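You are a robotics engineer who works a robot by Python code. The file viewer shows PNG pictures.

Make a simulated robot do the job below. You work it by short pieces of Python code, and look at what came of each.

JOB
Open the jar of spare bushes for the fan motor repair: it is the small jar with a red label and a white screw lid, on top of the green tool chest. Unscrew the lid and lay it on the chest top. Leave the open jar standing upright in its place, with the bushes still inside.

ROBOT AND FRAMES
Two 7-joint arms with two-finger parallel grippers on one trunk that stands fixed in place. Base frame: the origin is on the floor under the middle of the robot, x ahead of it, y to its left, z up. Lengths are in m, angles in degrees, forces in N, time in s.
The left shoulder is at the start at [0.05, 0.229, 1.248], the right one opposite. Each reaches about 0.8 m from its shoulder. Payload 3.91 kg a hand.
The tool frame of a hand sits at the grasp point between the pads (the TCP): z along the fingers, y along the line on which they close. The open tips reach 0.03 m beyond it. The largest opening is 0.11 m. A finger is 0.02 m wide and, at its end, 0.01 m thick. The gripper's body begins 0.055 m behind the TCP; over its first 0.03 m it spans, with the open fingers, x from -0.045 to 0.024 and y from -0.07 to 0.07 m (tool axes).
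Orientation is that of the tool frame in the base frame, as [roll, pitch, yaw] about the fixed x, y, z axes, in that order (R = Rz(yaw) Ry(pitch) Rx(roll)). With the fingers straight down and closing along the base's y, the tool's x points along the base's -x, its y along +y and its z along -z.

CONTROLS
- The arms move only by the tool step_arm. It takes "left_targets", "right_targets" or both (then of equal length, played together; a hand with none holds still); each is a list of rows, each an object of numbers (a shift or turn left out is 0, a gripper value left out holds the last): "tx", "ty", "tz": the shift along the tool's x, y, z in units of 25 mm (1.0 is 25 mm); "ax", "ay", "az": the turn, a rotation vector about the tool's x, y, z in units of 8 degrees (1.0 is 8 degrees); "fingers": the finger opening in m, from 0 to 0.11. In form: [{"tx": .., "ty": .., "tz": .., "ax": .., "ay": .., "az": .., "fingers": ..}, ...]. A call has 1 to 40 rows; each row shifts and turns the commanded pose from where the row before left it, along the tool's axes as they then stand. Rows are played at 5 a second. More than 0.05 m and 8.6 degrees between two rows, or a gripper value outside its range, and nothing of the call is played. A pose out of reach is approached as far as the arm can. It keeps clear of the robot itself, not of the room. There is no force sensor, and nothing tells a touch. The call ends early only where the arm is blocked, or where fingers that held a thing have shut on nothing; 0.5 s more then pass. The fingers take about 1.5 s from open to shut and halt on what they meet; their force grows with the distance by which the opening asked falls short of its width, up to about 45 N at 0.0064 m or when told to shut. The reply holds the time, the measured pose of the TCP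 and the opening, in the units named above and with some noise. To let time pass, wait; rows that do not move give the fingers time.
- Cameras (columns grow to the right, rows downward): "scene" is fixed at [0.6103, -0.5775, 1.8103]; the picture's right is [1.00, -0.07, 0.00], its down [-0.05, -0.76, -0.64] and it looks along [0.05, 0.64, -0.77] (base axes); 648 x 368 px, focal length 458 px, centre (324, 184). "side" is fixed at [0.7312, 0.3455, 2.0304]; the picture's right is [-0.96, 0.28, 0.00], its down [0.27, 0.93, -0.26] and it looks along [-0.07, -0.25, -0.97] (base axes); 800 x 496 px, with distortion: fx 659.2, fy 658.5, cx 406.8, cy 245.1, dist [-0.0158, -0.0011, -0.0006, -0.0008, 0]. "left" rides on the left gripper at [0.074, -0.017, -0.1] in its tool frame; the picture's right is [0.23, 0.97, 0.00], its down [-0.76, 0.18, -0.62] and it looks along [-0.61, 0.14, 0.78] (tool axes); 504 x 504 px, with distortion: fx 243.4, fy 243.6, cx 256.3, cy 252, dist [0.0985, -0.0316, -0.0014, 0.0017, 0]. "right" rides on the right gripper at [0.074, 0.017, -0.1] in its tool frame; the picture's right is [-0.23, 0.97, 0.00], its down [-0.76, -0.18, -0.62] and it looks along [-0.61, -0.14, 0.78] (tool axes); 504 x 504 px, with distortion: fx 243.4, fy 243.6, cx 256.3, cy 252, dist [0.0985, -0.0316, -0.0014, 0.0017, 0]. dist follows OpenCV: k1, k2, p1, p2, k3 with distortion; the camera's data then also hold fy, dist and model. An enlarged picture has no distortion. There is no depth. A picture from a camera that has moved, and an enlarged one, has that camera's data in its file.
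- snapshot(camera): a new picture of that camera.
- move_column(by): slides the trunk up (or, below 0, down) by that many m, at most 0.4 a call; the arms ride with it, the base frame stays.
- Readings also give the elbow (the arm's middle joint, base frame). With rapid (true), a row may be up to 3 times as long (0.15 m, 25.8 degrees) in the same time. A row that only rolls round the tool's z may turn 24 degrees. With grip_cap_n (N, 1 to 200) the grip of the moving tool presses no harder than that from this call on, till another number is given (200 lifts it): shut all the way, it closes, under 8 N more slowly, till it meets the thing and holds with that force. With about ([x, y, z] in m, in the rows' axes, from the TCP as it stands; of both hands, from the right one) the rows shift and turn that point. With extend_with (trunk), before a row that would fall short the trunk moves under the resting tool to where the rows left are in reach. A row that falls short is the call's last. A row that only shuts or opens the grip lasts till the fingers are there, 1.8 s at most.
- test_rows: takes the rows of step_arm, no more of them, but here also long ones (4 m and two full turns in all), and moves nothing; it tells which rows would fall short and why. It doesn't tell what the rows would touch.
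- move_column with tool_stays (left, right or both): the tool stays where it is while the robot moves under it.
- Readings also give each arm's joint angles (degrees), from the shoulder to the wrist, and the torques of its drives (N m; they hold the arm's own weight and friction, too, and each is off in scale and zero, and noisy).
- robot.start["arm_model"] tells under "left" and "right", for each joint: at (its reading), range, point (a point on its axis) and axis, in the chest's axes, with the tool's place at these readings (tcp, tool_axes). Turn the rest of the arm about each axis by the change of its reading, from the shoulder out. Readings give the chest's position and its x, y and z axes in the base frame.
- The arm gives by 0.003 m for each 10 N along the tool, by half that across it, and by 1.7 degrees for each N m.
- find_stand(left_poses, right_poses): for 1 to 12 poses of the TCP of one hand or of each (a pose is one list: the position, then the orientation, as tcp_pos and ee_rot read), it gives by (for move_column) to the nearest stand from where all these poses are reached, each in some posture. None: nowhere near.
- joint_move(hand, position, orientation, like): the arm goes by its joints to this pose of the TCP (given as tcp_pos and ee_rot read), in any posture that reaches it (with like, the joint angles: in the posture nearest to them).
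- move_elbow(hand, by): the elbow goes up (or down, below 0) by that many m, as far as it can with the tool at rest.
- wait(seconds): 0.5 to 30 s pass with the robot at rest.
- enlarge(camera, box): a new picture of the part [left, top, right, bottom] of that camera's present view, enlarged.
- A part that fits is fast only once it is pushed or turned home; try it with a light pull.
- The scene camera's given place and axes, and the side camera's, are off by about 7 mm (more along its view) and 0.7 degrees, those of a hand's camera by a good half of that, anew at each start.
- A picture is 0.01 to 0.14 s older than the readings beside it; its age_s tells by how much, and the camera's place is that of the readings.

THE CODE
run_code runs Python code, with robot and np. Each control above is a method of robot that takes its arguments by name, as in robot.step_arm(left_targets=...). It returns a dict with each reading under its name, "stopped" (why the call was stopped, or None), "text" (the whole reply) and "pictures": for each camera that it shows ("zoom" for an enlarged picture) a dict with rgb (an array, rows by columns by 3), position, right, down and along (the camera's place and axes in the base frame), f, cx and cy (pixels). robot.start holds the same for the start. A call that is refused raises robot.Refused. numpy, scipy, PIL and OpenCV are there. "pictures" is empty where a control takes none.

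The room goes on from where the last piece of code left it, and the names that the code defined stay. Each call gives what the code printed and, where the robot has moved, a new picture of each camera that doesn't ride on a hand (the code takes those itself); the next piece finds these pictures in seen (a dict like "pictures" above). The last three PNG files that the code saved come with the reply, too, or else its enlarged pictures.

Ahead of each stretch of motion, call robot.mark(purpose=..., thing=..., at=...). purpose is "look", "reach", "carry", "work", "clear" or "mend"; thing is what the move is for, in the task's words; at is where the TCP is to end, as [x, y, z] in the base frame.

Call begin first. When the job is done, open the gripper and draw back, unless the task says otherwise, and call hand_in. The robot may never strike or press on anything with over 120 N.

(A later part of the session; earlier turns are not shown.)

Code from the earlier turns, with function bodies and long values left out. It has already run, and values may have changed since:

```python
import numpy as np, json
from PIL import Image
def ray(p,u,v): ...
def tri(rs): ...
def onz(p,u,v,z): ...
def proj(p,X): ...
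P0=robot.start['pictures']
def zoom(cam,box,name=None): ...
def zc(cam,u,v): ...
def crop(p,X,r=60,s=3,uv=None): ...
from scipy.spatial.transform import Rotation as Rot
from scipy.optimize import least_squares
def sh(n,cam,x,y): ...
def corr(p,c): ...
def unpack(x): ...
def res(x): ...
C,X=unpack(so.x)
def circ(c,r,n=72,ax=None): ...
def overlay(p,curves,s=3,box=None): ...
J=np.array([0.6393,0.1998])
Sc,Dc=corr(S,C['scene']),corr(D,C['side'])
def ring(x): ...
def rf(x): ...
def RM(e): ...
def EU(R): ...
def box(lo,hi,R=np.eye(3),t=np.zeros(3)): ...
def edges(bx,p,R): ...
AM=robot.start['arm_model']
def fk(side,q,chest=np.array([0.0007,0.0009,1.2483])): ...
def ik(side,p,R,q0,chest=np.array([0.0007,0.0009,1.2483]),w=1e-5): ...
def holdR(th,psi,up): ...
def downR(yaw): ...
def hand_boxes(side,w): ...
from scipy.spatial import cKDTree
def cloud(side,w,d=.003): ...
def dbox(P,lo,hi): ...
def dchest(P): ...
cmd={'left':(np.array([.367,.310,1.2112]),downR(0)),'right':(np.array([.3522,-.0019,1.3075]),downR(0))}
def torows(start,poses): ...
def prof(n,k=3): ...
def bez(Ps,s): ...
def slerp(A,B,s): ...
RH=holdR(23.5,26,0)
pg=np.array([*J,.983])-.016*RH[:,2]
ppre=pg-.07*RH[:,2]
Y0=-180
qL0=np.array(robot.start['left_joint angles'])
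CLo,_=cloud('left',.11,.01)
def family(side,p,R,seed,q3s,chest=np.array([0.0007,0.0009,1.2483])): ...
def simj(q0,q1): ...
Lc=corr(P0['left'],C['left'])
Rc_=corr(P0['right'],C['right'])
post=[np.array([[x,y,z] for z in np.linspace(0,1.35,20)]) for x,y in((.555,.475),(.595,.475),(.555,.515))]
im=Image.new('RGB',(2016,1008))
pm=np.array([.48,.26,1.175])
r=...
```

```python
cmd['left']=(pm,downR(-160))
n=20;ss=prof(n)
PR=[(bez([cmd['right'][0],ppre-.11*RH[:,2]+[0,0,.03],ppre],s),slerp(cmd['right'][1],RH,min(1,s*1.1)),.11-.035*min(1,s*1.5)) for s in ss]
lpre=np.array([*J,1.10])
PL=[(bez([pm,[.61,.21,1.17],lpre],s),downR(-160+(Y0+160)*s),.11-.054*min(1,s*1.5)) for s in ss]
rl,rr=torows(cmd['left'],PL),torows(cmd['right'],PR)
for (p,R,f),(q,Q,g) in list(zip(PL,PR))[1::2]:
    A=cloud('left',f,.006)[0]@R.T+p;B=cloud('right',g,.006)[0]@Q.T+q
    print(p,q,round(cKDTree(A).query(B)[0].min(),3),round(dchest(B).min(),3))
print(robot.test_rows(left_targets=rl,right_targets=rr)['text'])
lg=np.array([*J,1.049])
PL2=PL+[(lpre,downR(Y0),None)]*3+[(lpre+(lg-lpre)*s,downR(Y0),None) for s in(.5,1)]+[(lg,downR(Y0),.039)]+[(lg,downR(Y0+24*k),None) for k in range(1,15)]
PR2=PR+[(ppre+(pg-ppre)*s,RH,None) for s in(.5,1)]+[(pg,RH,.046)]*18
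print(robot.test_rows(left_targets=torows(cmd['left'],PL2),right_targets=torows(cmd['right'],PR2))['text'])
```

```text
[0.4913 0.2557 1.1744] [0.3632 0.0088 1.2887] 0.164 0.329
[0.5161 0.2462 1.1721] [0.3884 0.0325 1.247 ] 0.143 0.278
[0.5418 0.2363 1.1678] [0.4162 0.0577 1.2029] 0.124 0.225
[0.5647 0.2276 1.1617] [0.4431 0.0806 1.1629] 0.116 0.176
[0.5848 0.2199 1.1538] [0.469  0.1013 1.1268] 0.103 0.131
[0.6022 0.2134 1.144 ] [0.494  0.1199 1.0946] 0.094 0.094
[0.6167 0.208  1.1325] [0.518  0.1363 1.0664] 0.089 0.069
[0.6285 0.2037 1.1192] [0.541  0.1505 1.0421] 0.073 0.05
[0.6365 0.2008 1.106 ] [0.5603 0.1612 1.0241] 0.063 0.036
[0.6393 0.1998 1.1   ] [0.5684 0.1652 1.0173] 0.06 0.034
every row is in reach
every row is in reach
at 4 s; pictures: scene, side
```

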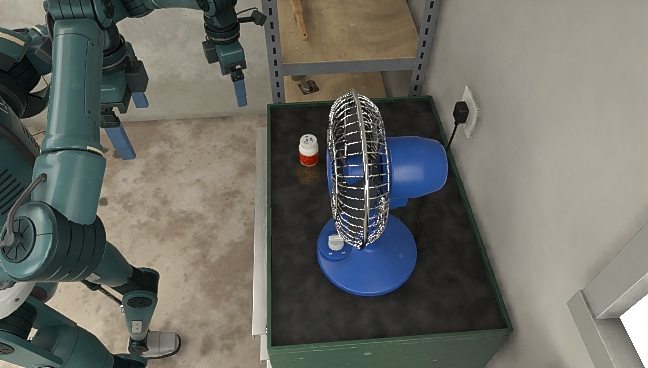

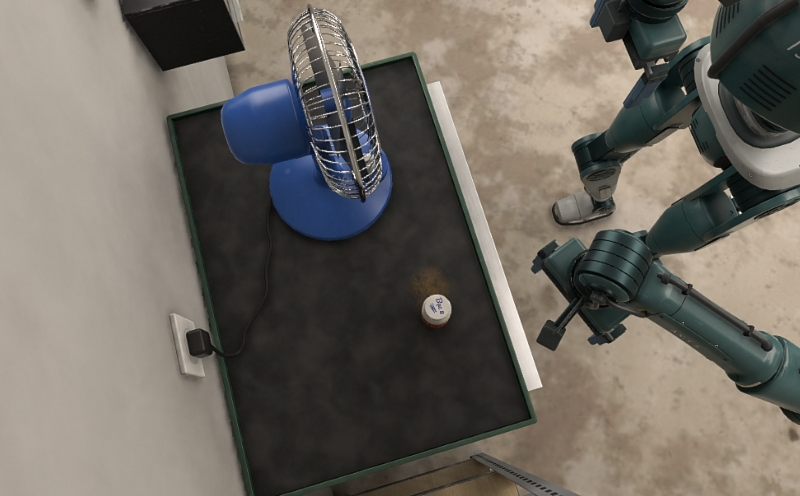

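```python
def go(L=None,Rr=None,**kw):
    global r
    if L: kw['left_targets']=torows(cmd['left'],L)
    if Rr: kw['right_targets']=torows(cmd['right'],Rr)
    r=robot.step_arm(**kw)
    if L: cmd['left']=(np.array(L[-1][0]),L[-1][1])
    if Rr: cmd['right']=(np.array(Rr[-1][0]),Rr[-1][1])
    print(r['stopped']);print(r['text'])
    for s in('left','right'):
        print(s,'err mm',1000*(np.array(r[s+'_tcp_pos'])-cmd[s][0]),'deg',np.degrees(Rot.from_matrix(RM(r[s+'_ee_rot'])@cmd[s][1].T).as_rotvec()))
    return r
def snap(c): return robot.snapshot(camera=c)['pictures'][c]
robot.mark(purpose='reach',thing='jar of spare bushes (right hand) and its lid (left hand)',at=pg.tolist())
go(PL,PR)
sl,sr=snap('left'),snap('right')
cs=[circ([*J,1.030],.0195),circ([*J,1.0175],.0195),circ([*J,1.005],.023),circ([*J,.961],.023)]
im=Image.new('RGB',(2016,1008));im.paste(overlay(corr(sl,C['left']),cs,2),(0,0));im.paste(overlay(corr(sr,C['right']),cs,2),(1008,0));im.resize((1900,950)).save('a.png')
zs=zoom('scene',[255,85,355,185]);Image.fromarray(zs['rgb']).resize((1296,736),Image.LANCZOS).save('b.png')
```

```text
None
time: 8.7
left_tcp_pos: [0.6399, 0.1991, 1.1011]
left_ee_rot: [179.7, -0.2, 0.0]
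left_width: 0.0565
left_joint angles: [91.7, 15.4, -82.6, 37.2, 84.8, -95.8, -158.3]
left_joint torques: [17.23, -0.41, 3.13, 1.28, 0.01, 0.16, 0.1]
left_elbow: [0.3545, 0.2915, 1.2585]
right_tcp_pos: [0.5684, 0.1669, 1.0183]
right_ee_rot: [179.9, 66.5, -154.4]
right_width: 0.0744
right_joint angles: [91.7, -9.4, -122.7, 75.4, -163.6, 49.3, -68.0]
right_joint torques: [12.76, -0.12, 5.32, -1.5, -0.66, 0.34, 0.19]
right_elbow: [0.3536, -0.1612, 1.2473]
left joints allow a turn about the tool's z of: [10.0, -330.0]
right joints allow a turn about the tool's z of: [240.0, -130.0]
trunk travel left (down, up): [-0.468, 0.035]
chest position: [0.0008, 0.0009, 1.2487]
chest axes: [[1.0, 0.0, -0.0001], [0.0, 1.0, -0.0001], [0.0001, 0.0001, 1.0]]
left err mm [ 0.6 -0.7  1.1] deg [-0.3    -0.2    -0.0005]
right err mm [-0.0147  1.6731  1.0076] deg [ 0.0359  0.0174 -0.3083]
at 9 s; pictures: scene, side, a.png, b.png
```

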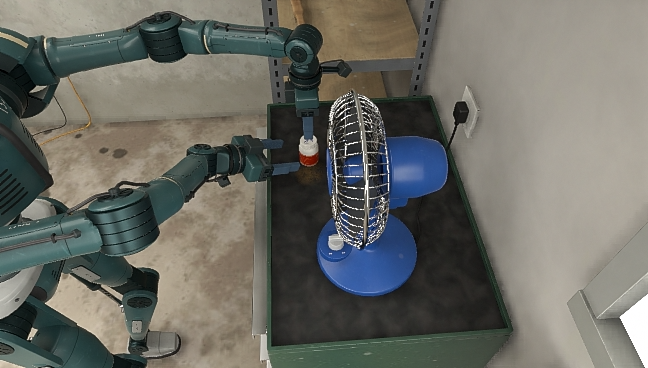

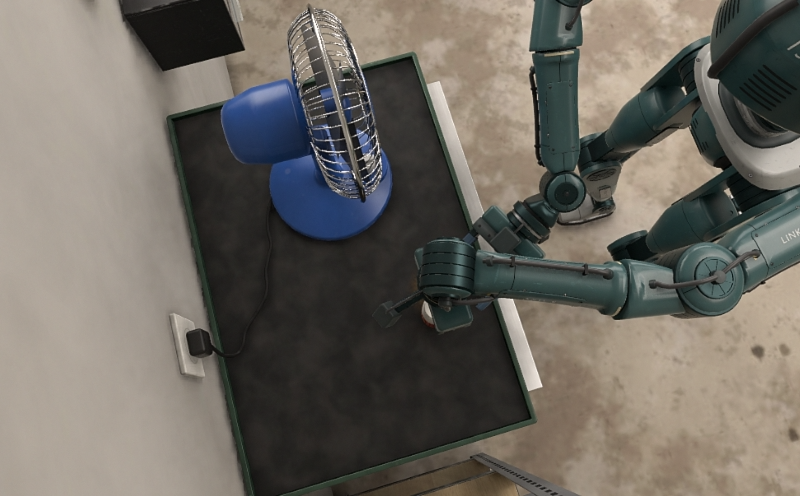

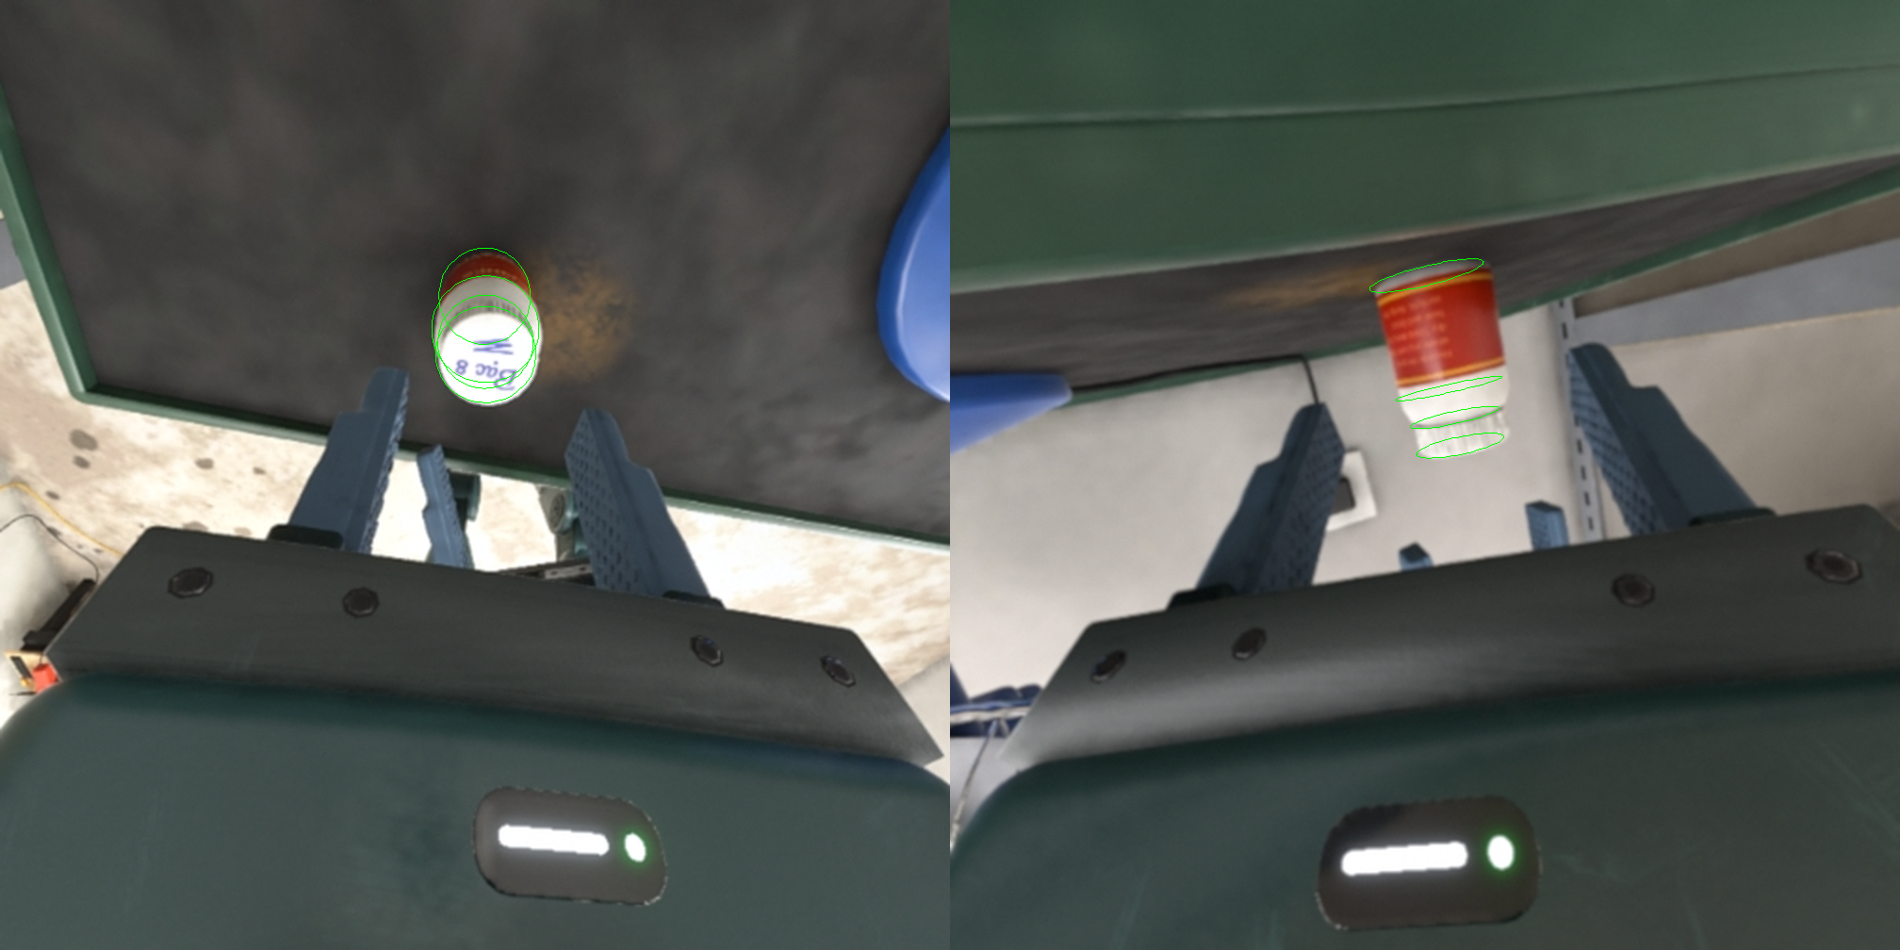

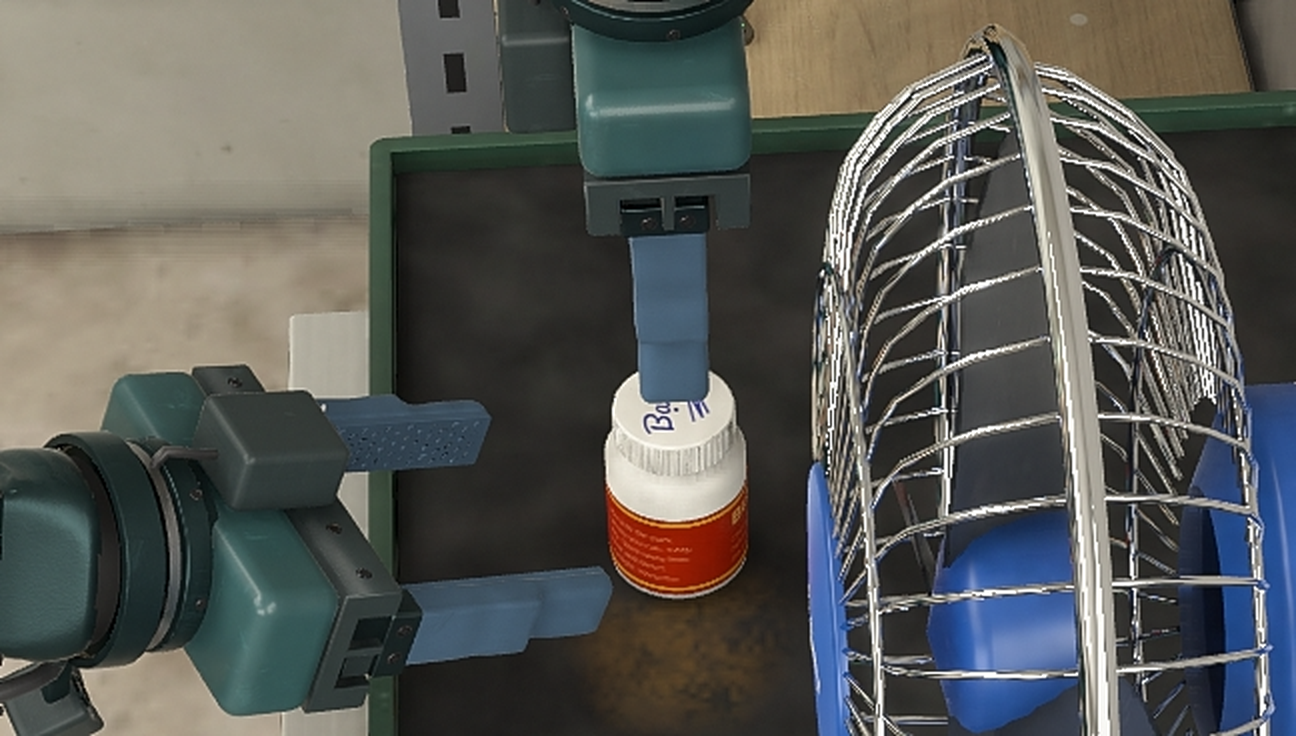

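```python
def pose(s): return np.array(r[s+'_tcp_pos']),RM(r[s+'_ee_rot'])
def fed(s,keys=('f1','f-1')):
    B=hand_boxes(s,r[s+'_width']);return [e for k in keys for e in edges(B[k],*pose(s))]
zl=zoom('left',[180,105,340,265]);zr=zoom('right',[170,120,360,310])
EE=cs+fed('left')+fed('right')
overlay(corr(zl,C['left']),EE,3).save('a.png');overlay(corr(zr,C['right']),EE+[np.array([[.5435,y,.9682] for y in np.linspace(.1,.25,5)])],3).save('b.png');overlay(corr(zs,C['scene']),EE,6,[170,140,400,340]).save('c.png')
```

```text
at 9 s; pictures: a.png, b.png, c.png
```

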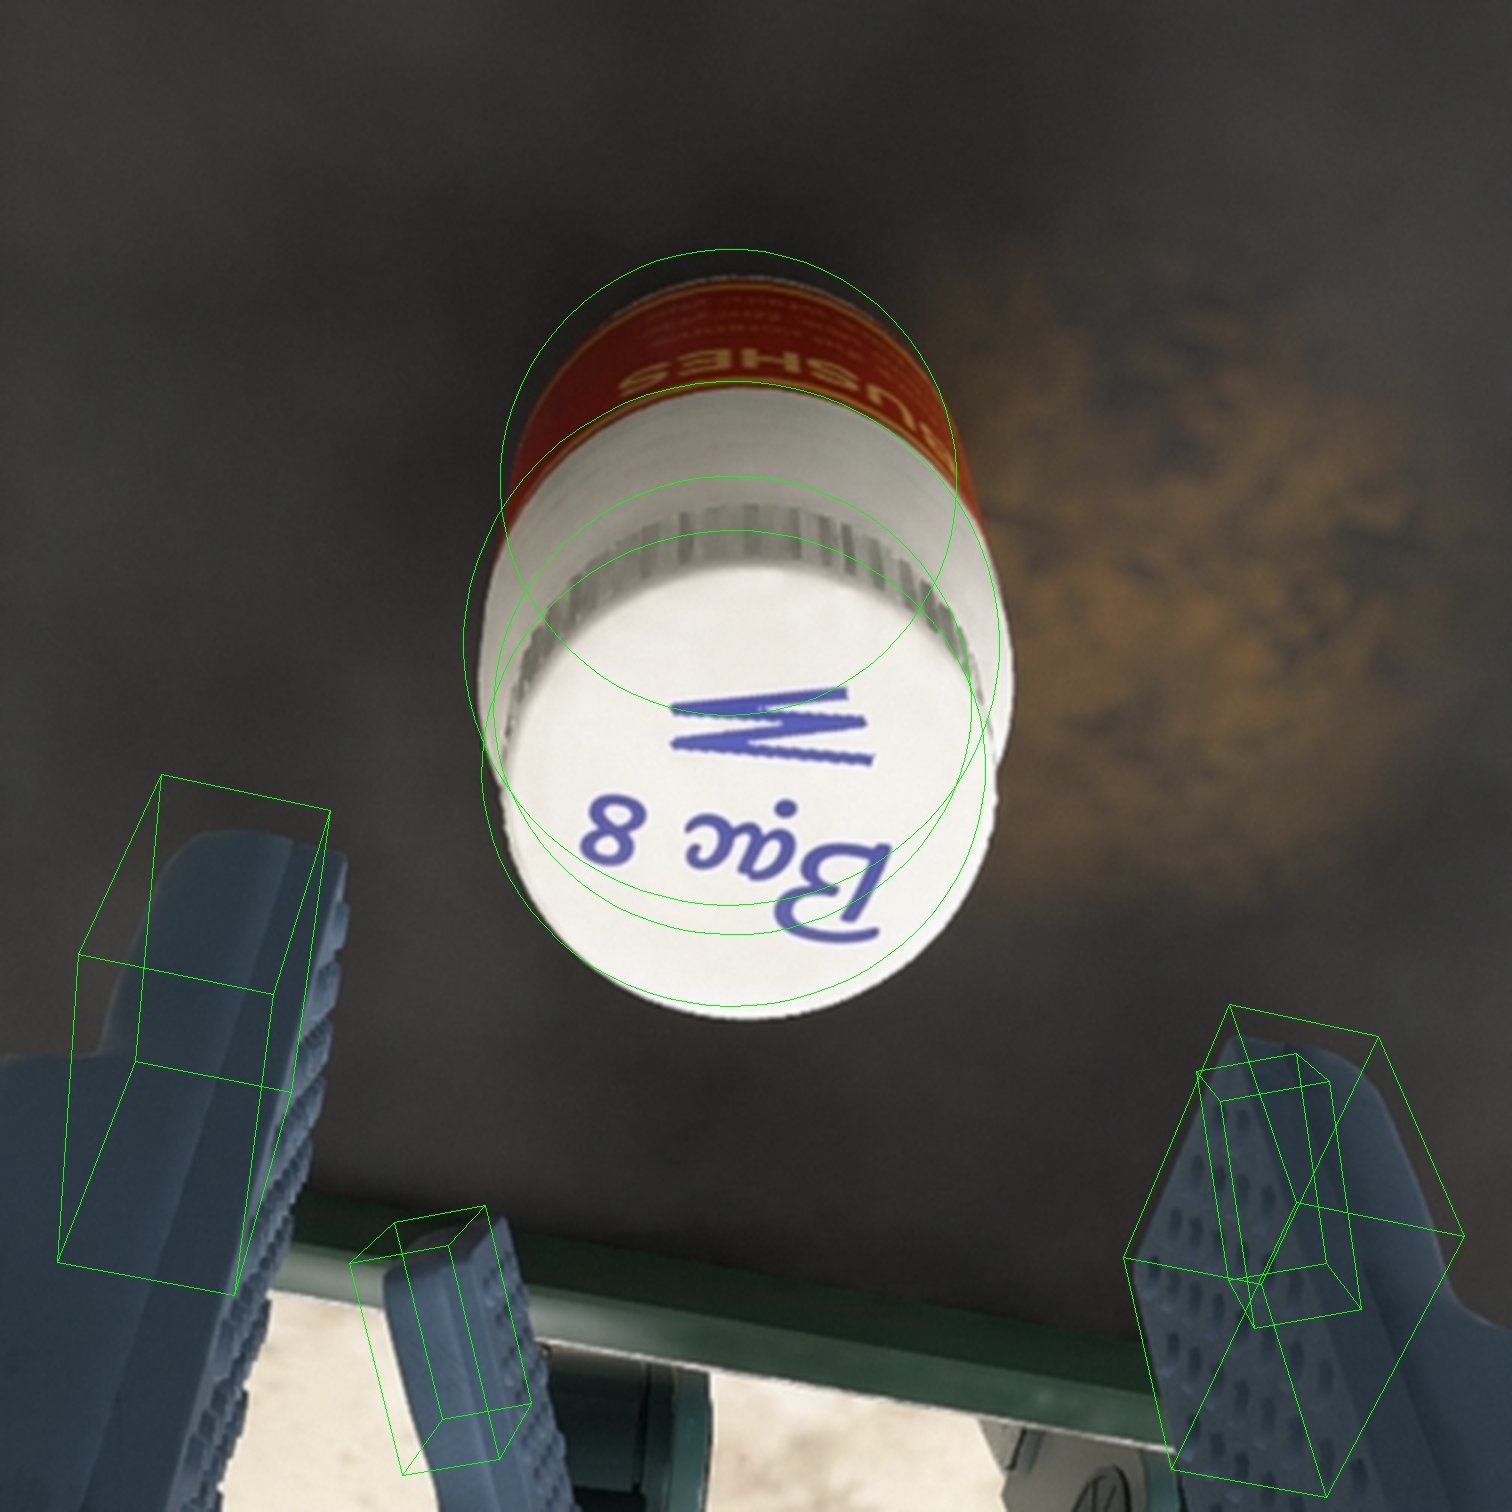

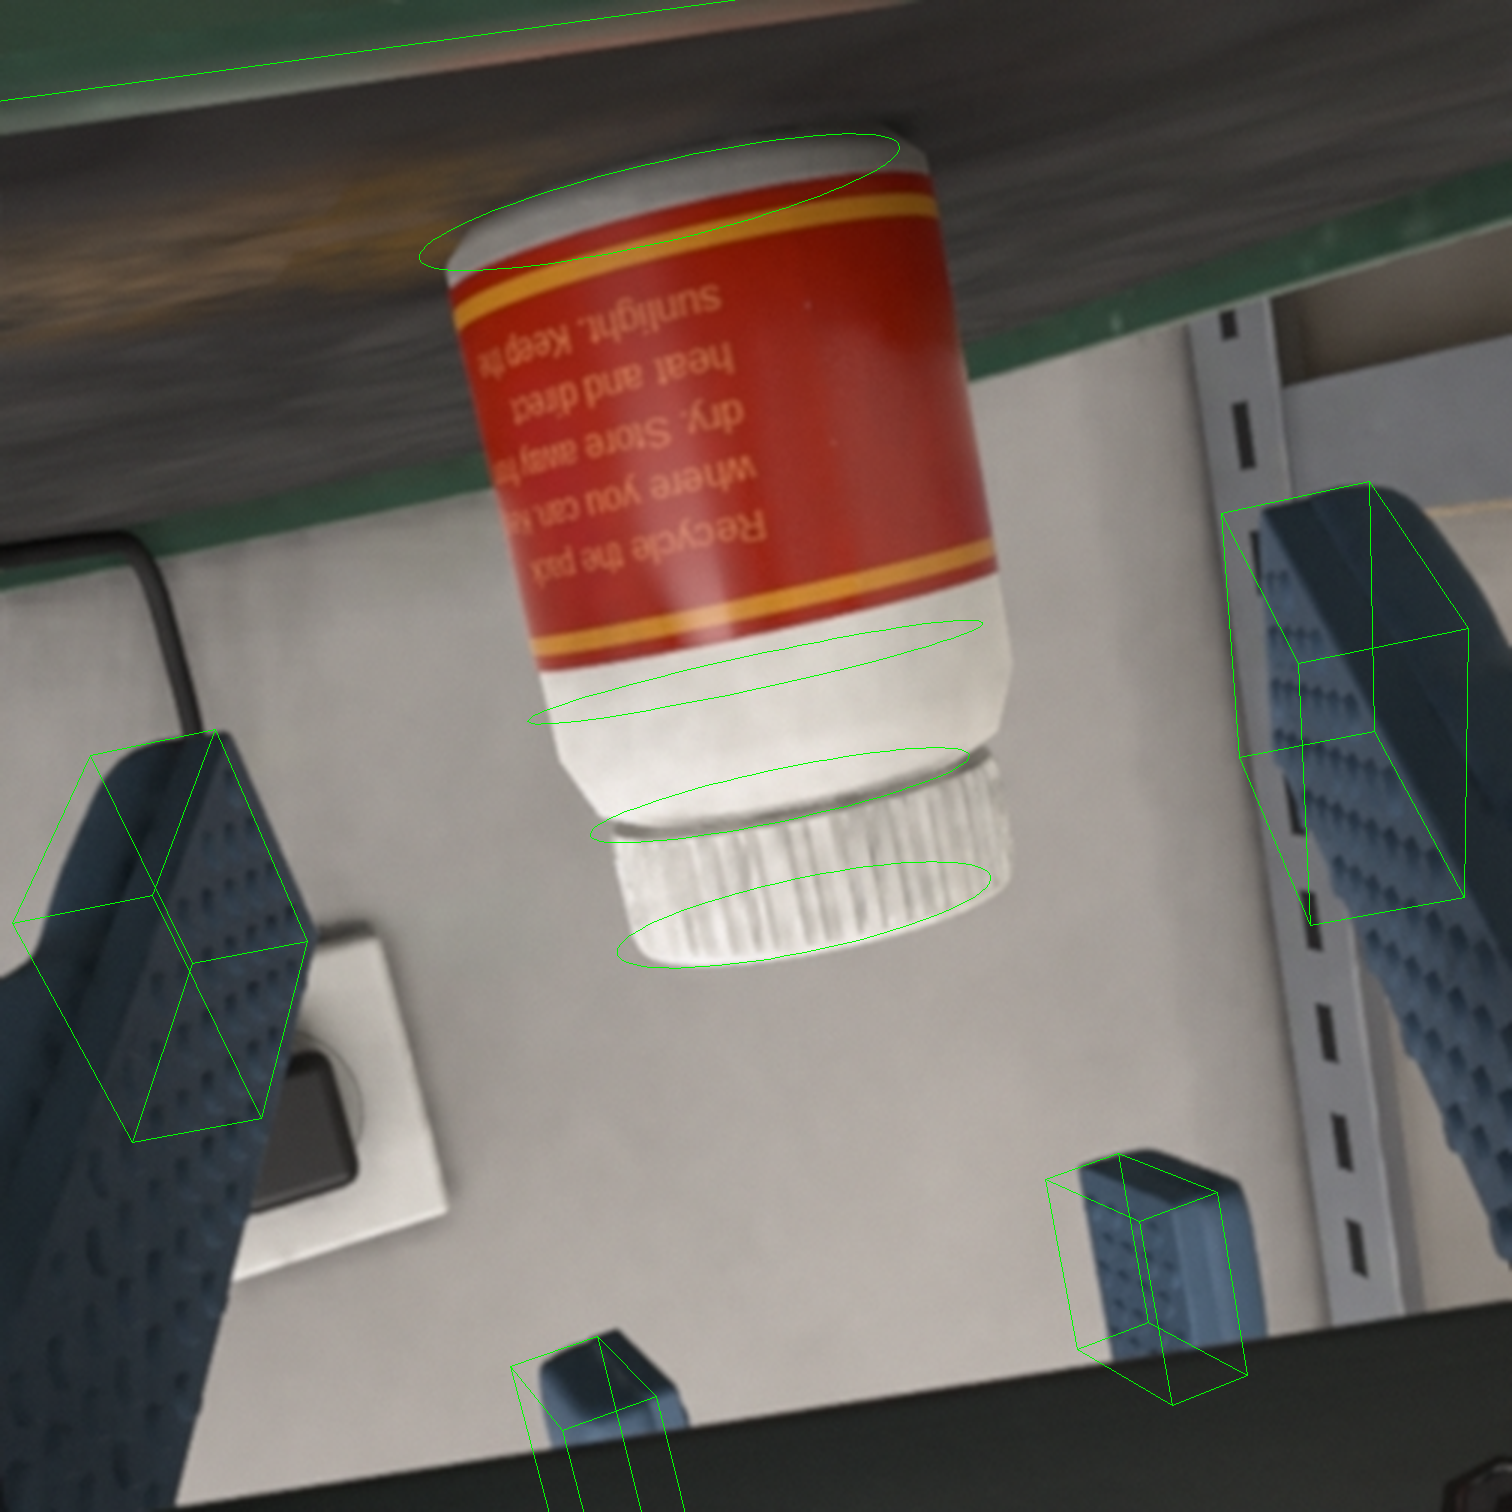

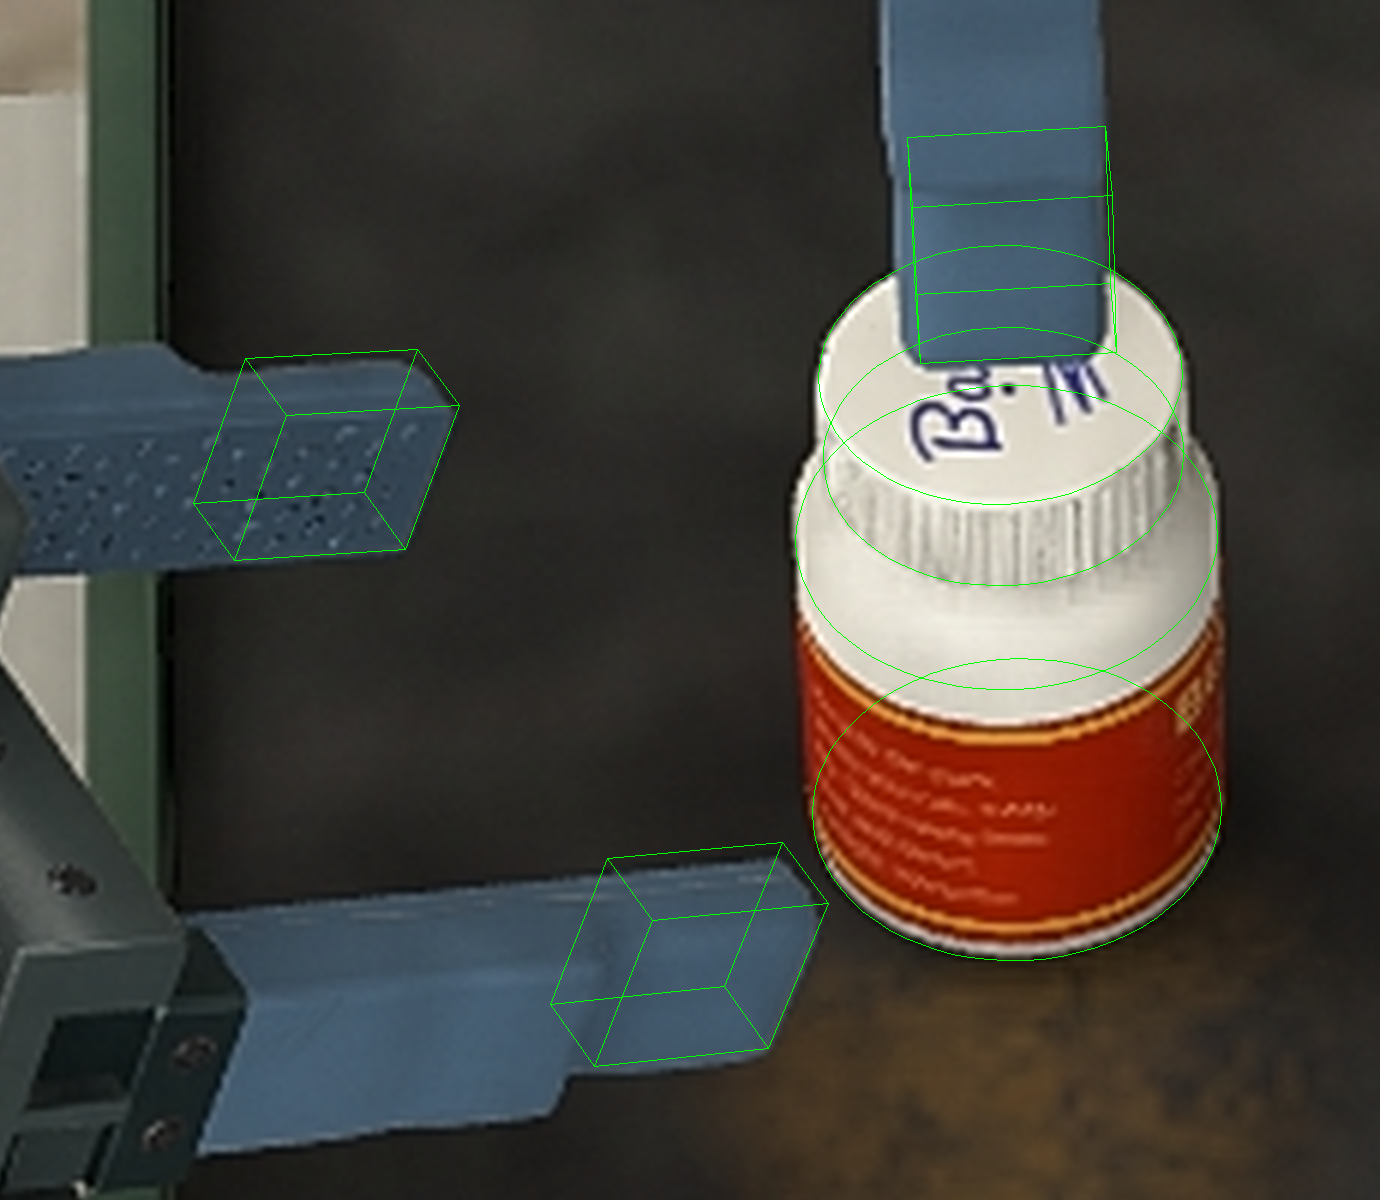

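```python
lg=np.array([.6396,.2000,1.049])
ss=prof(8,2)
L=[(lpre+(lg-lpre)*s,downR(Y0),None) for s in ss]
Rr=[(ppre+(pg-ppre)*s,RH,.075-.012*s) for s in ss]
t=robot.test_rows(left_targets=torows(cmd['left'],L),right_targets=torows(cmd['right'],Rr))['text'];print(t)
assert 'every row' in t
robot.mark(purpose='reach',thing='jar of spare bushes (right hand) and its lid (left hand)',at=pg.tolist())
go(L,Rr)
if r['stopped'] is None and np.linalg.norm(pose('right')[0]-pg)<.003:
    go(None,[(pg,RH,0.0)])
zs=zoom('scene',[255,105,355,185]);zl=zoom('left',[170,150,350,330]);sr=snap('right')
EE=cs+fed('left')+fed('right')
overlay(corr(zl,C['left']),EE,2).save('a.png');Image.fromarray(sr['rgb']).resize((1008,1008),Image.LANCZOS).save('b.png');overlay(corr(zs,C['scene']),EE,4,[100,30,420,340]).save('c.png')
```

```text
every row is in reach
None
time: 10.8
left_tcp_pos: [0.6403, 0.2003, 1.0498]
left_ee_rot: [179.7, -0.2, 0.1]
left_width: 0.0565
left_joint angles: [86.7, 16.0, -82.5, 38.4, 82.9, -91.3, -157.8]
left_joint torques: [17.46, -1.2, 3.38, 1.22, 0.05, -0.01, 0.09]
left_elbow: [0.3533, 0.2938, 1.2339]
right_tcp_pos: [0.625, 0.1942, 0.9907]
right_ee_rot: [-180.0, 66.4, -154.0]
right_width: 0.0651
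right_joint angles: [83.3, -18.7, -125.0, 48.0, -160.7, 34.3, -73.8]
right_joint torques: [14.54, -0.86, 3.95, -2.42, -0.52, 0.33, 0.13]
right_elbow: [0.3335, -0.1149, 1.2055]
left joints allow a turn about the tool's z of: [10.0, -330.0]
right joints allow a turn about the tool's z of: [250.0, -110.0]
trunk travel left (down, up): [-0.468, 0.035]
chest position: [0.0006, 0.0009, 1.2487]
chest axes: [[1.0, 0.0, 0.0001], [0.0, 1.0, 0.0], [-0.0001, 0.0, 1.0]]
left err mm [0.7 0.3 0.8] deg [-0.2998 -0.2003  0.0995]
right err mm [-1.112   0.8322  1.32  ] deg [-0.0438  0.0899 -0.    ]
None
time: 12.2
left_tcp_pos: [0.6403, 0.2002, 1.0499]
left_ee_rot: [179.7, -0.2, 0.1]
left_width: 0.0565
left_joint angles: [86.7, 16.0, -82.5, 38.4, 82.9, -91.3, -157.8]
left_joint torques: [17.56, -0.91, 3.54, 1.33, 0.11, 0.02, 0.03]
left_elbow: [0.3533, 0.2938, 1.2339]
right_tcp_pos: [0.6266, 0.1937, 0.9917]
right_ee_rot: [179.9, 66.4, -154.1]
right_width: 0.0445
right_joint angles: [83.3, -18.6, -124.9, 48.0, -160.8, 34.3, -73.7]
right_joint torques: [14.1, -1.38, 3.76, -2.81, -0.51, 0.31, 0.16]
right_elbow: [0.3335, -0.1149, 1.2055]
right joints allow a turn about the tool's z of: [250.0, -110.0]
trunk travel left (down, up): [-0.468, 0.035]
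chest position: [0.0007, 0.0009, 1.2486]
chest axes: [[1.0, 0.0, 0.0], [0.0, 1.0, 0.0], [0.0, 0.0, 1.0]]
left err mm [0.7 0.2 0.9] deg [-0.2998 -0.2003  0.0995]
right err mm [0.488  0.3322 2.32  ] deg [-0.0078  0.1074 -0.0083]
at 12 s; pictures: scene, side, a.png, b.png, c.png
```

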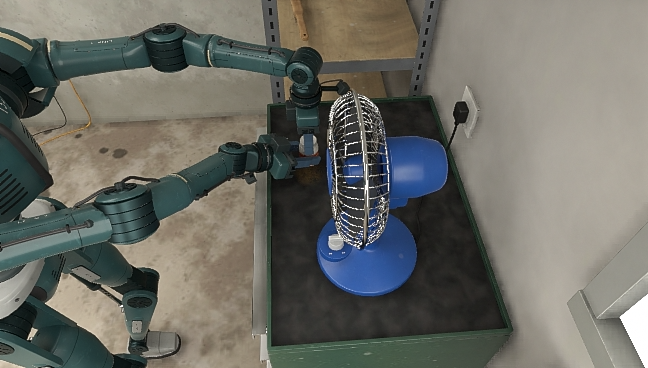

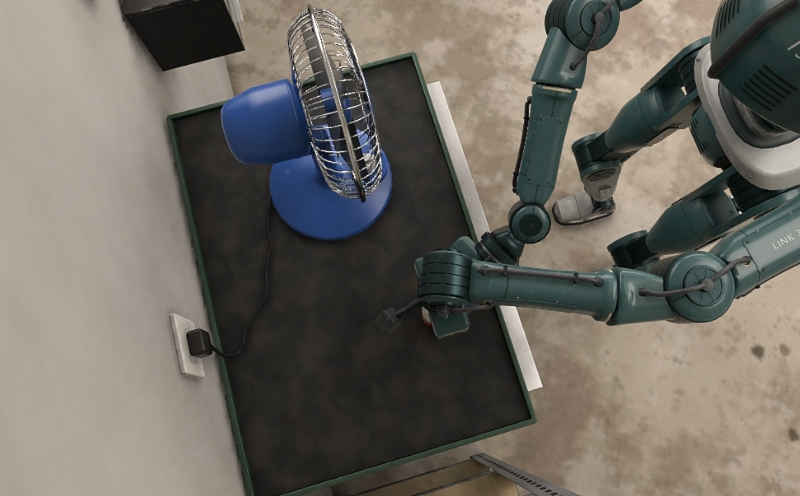

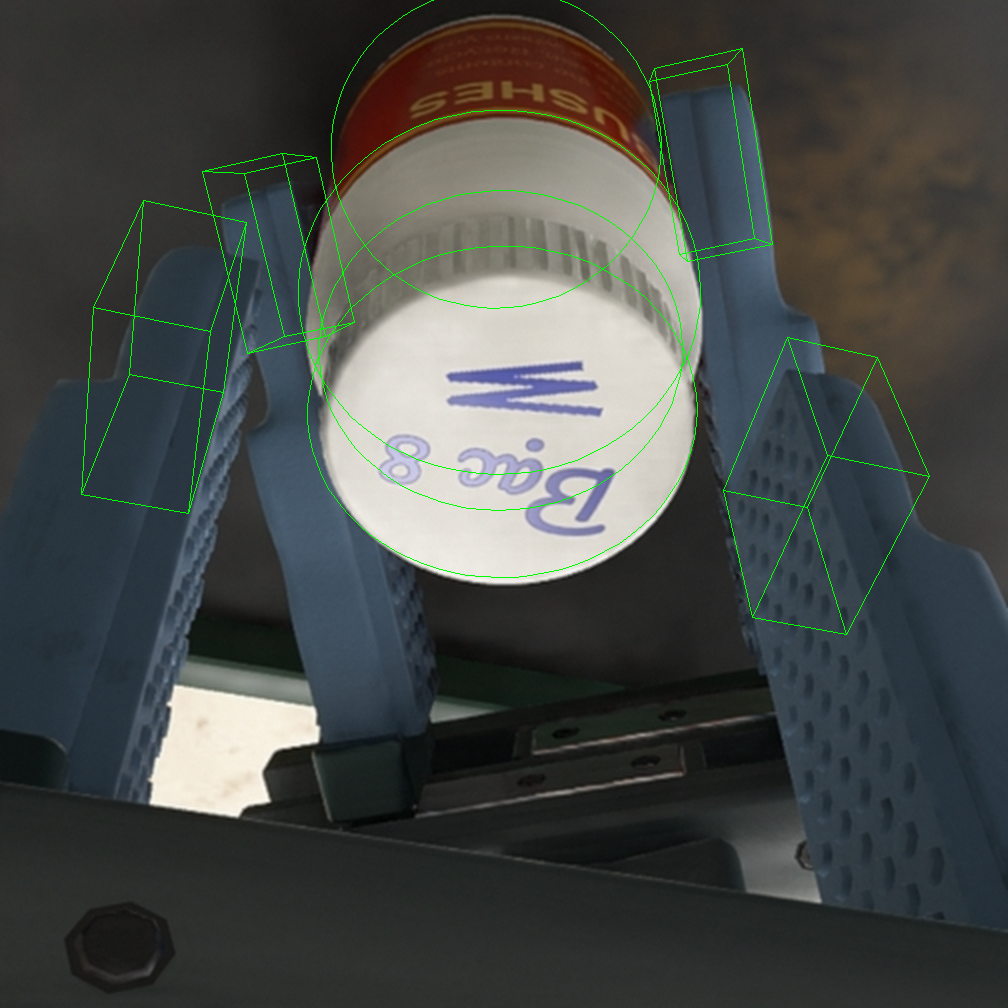

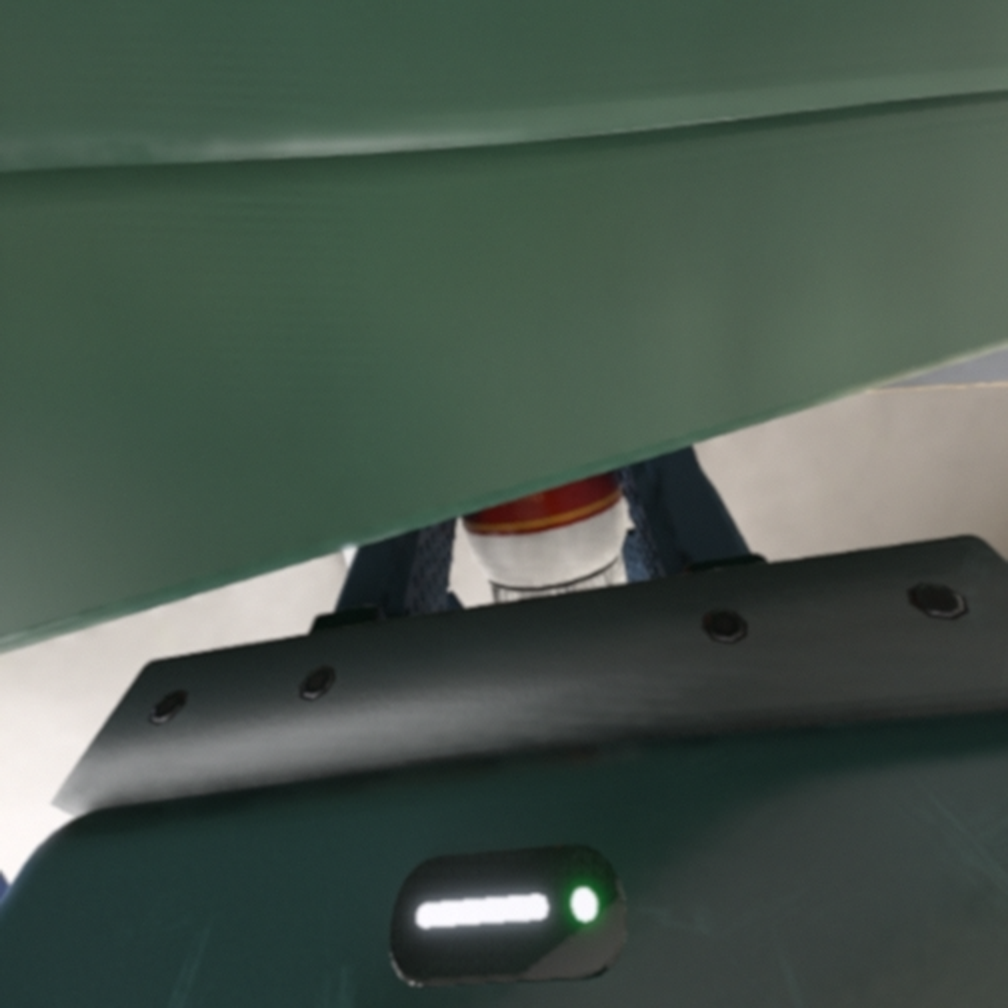

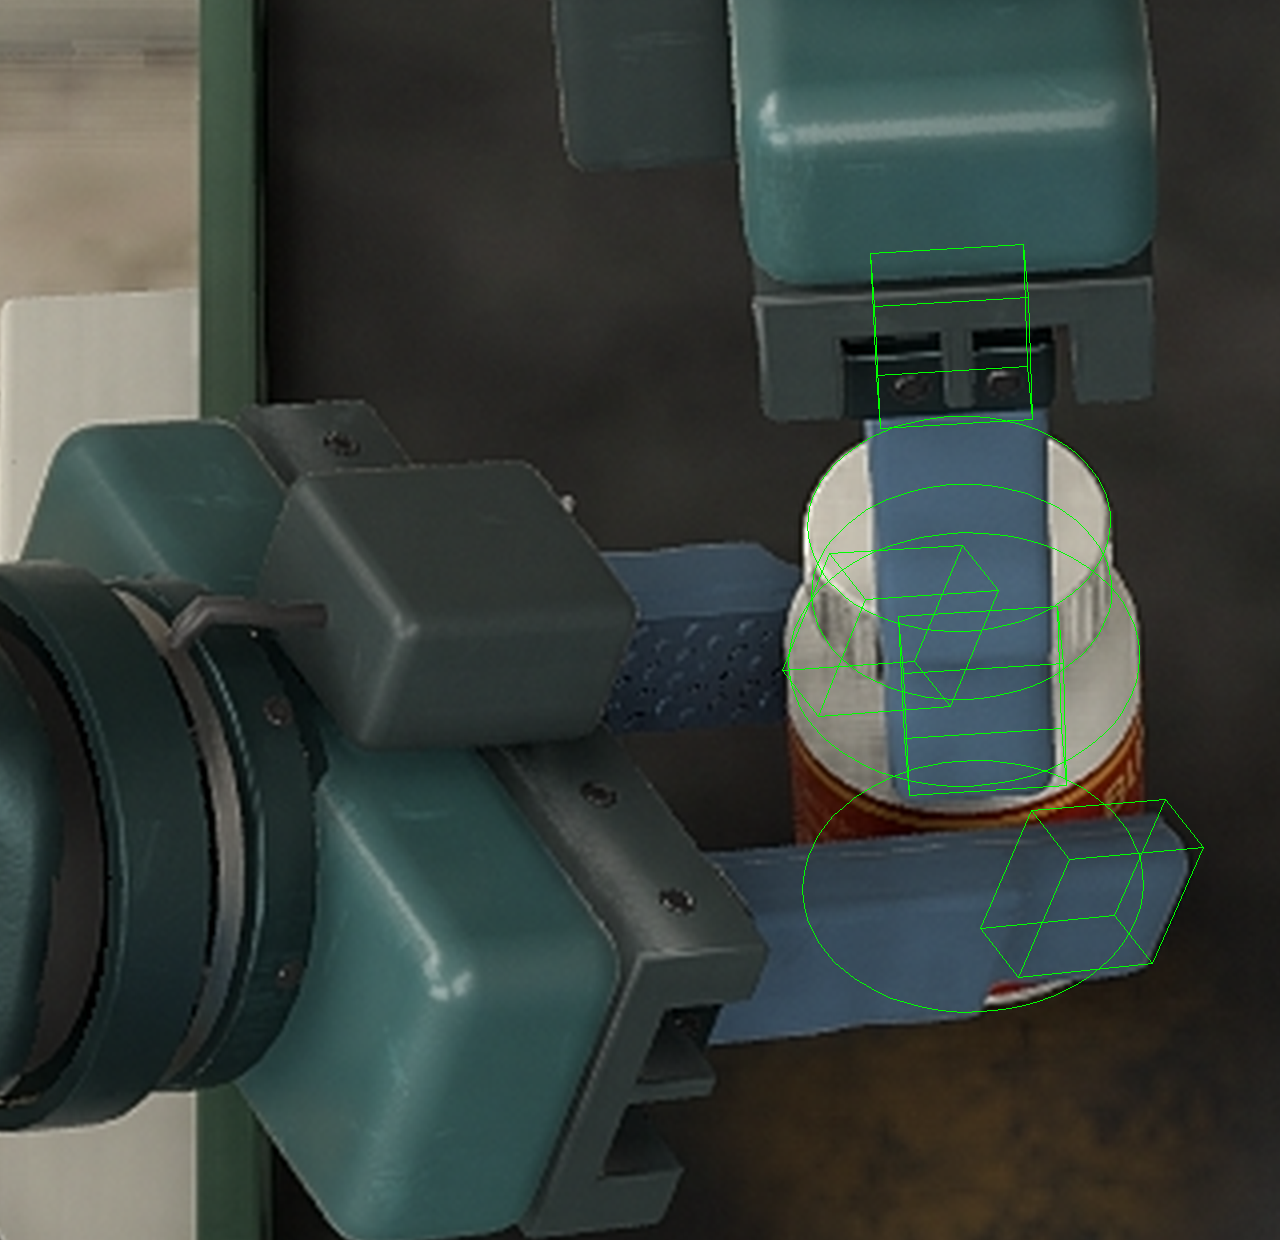

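```python
robot.mark(purpose='work',thing='white screw lid: grip and unscrew',at=(lg+[0,0,.003]).tolist())
go([(lg,downR(Y0),0.0)])
def look():
    return zoom('left',[170,150,350,330]),zoom('right',[220,225,330,315]),zoom('scene',[255,120,355,180])
def show(v,name):
    im=Image.new('RGB',(504*3,504));im.paste(Image.fromarray(v[0]['rgb']),(0,0));im.paste(Image.fromarray(v[1]['rgb']).rotate(180),(504,0));im.paste(Image.fromarray(v[2]['rgb']).crop((220,50,472,302)).resize((504,504),Image.LANCZOS),(1008,0));im.save(name+'.png')
v0=look();show(v0,'a')
PITCH=.003
def turnpose(a): return (lg+[0,0,PITCH*a/360],downR(Y0+a),None)
if .034<r['left_width']<.041:
    go([turnpose(a) for a in(3,9,16,23,28)])
    v1=look();show(v1,'b')
```

```text
None
time: 13.3
left_tcp_pos: [0.6403, 0.2005, 1.0499]
left_ee_rot: [179.8, -0.2, 0.1]
left_width: 0.0378
left_joint angles: [86.7, 16.0, -82.5, 38.4, 82.9, -91.4, -157.8]
left_joint torques: [17.39, -0.65, 3.78, 1.3, 0.19, 0.1, 0.06]
left_elbow: [0.3533, 0.2938, 1.2339]
right_tcp_pos: [0.6266, 0.1936, 0.9917]
right_ee_rot: [179.7, 66.5, -154.4]
right_width: 0.0445
right_joint angles: [83.3, -18.6, -124.9, 48.0, -160.9, 34.3, -73.6]
right_joint torques: [14.28, -2.17, 3.88, -2.12, -0.47, 0.12, 0.04]
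right_elbow: [0.3307, -0.1151, 1.205]
left joints allow a turn about the tool's z of: [10.0, -330.0]
trunk travel left (down, up): [-0.468, 0.035]
chest position: [0.0007, 0.0009, 1.2486]
chest axes: [[1.0, 0.0, 0.0], [0.0, 1.0, 0.0], [0.0, 0.0, 1.0]]
left err mm [0.7 0.5 0.9] deg [-0.1998 -0.2002  0.0997]
right err mm [0.488  0.2322 2.32  ] deg [ 0.1077  0.0521 -0.1249]
None
time: 14.8
left_tcp_pos: [0.6405, 0.2001, 1.0502]
left_ee_rot: [-179.9, -0.1, 27.8]
left_width: 0.0378
left_joint angles: [87.7, 15.8, -85.0, 38.1, 85.0, -90.8, -130.0]
left_joint torques: [17.04, -1.71, 3.72, 1.53, 0.37, 0.09, 0.15]
left_elbow: [0.3541, 0.2962, 1.2358]
right_tcp_pos: [0.6266, 0.1935, 0.9917]
right_ee_rot: [179.4, 66.5, -154.7]
right_width: 0.0445
right_joint angles: [83.5, -18.5, -124.8, 48.3, -160.8, 34.3, -73.6]
right_joint torques: [14.08, -1.7, 4.42, -2.07, -0.66, 0.16, 0.15]
right_elbow: [0.3345, -0.116, 1.204]
left joints allow a turn about the tool's z of: [40.0, -300.0]
trunk travel left (down, up): [-0.468, 0.035]
chest position: [0.0002, -0.0003, 1.247]
chest axes: [[1.0, 0.0, -0.0001], [0.0, 1.0, 0.0], [0.0001, 0.0, 1.0]]
left err mm [0.9    0.1    0.9667] deg [ 0.1352 -0.0416 -0.1999]
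right err mm [0.488  0.1322 2.32  ] deg [ 0.2157  0.1036 -0.1498]
at 15 s; pictures: scene, side, a.png, b.png
```

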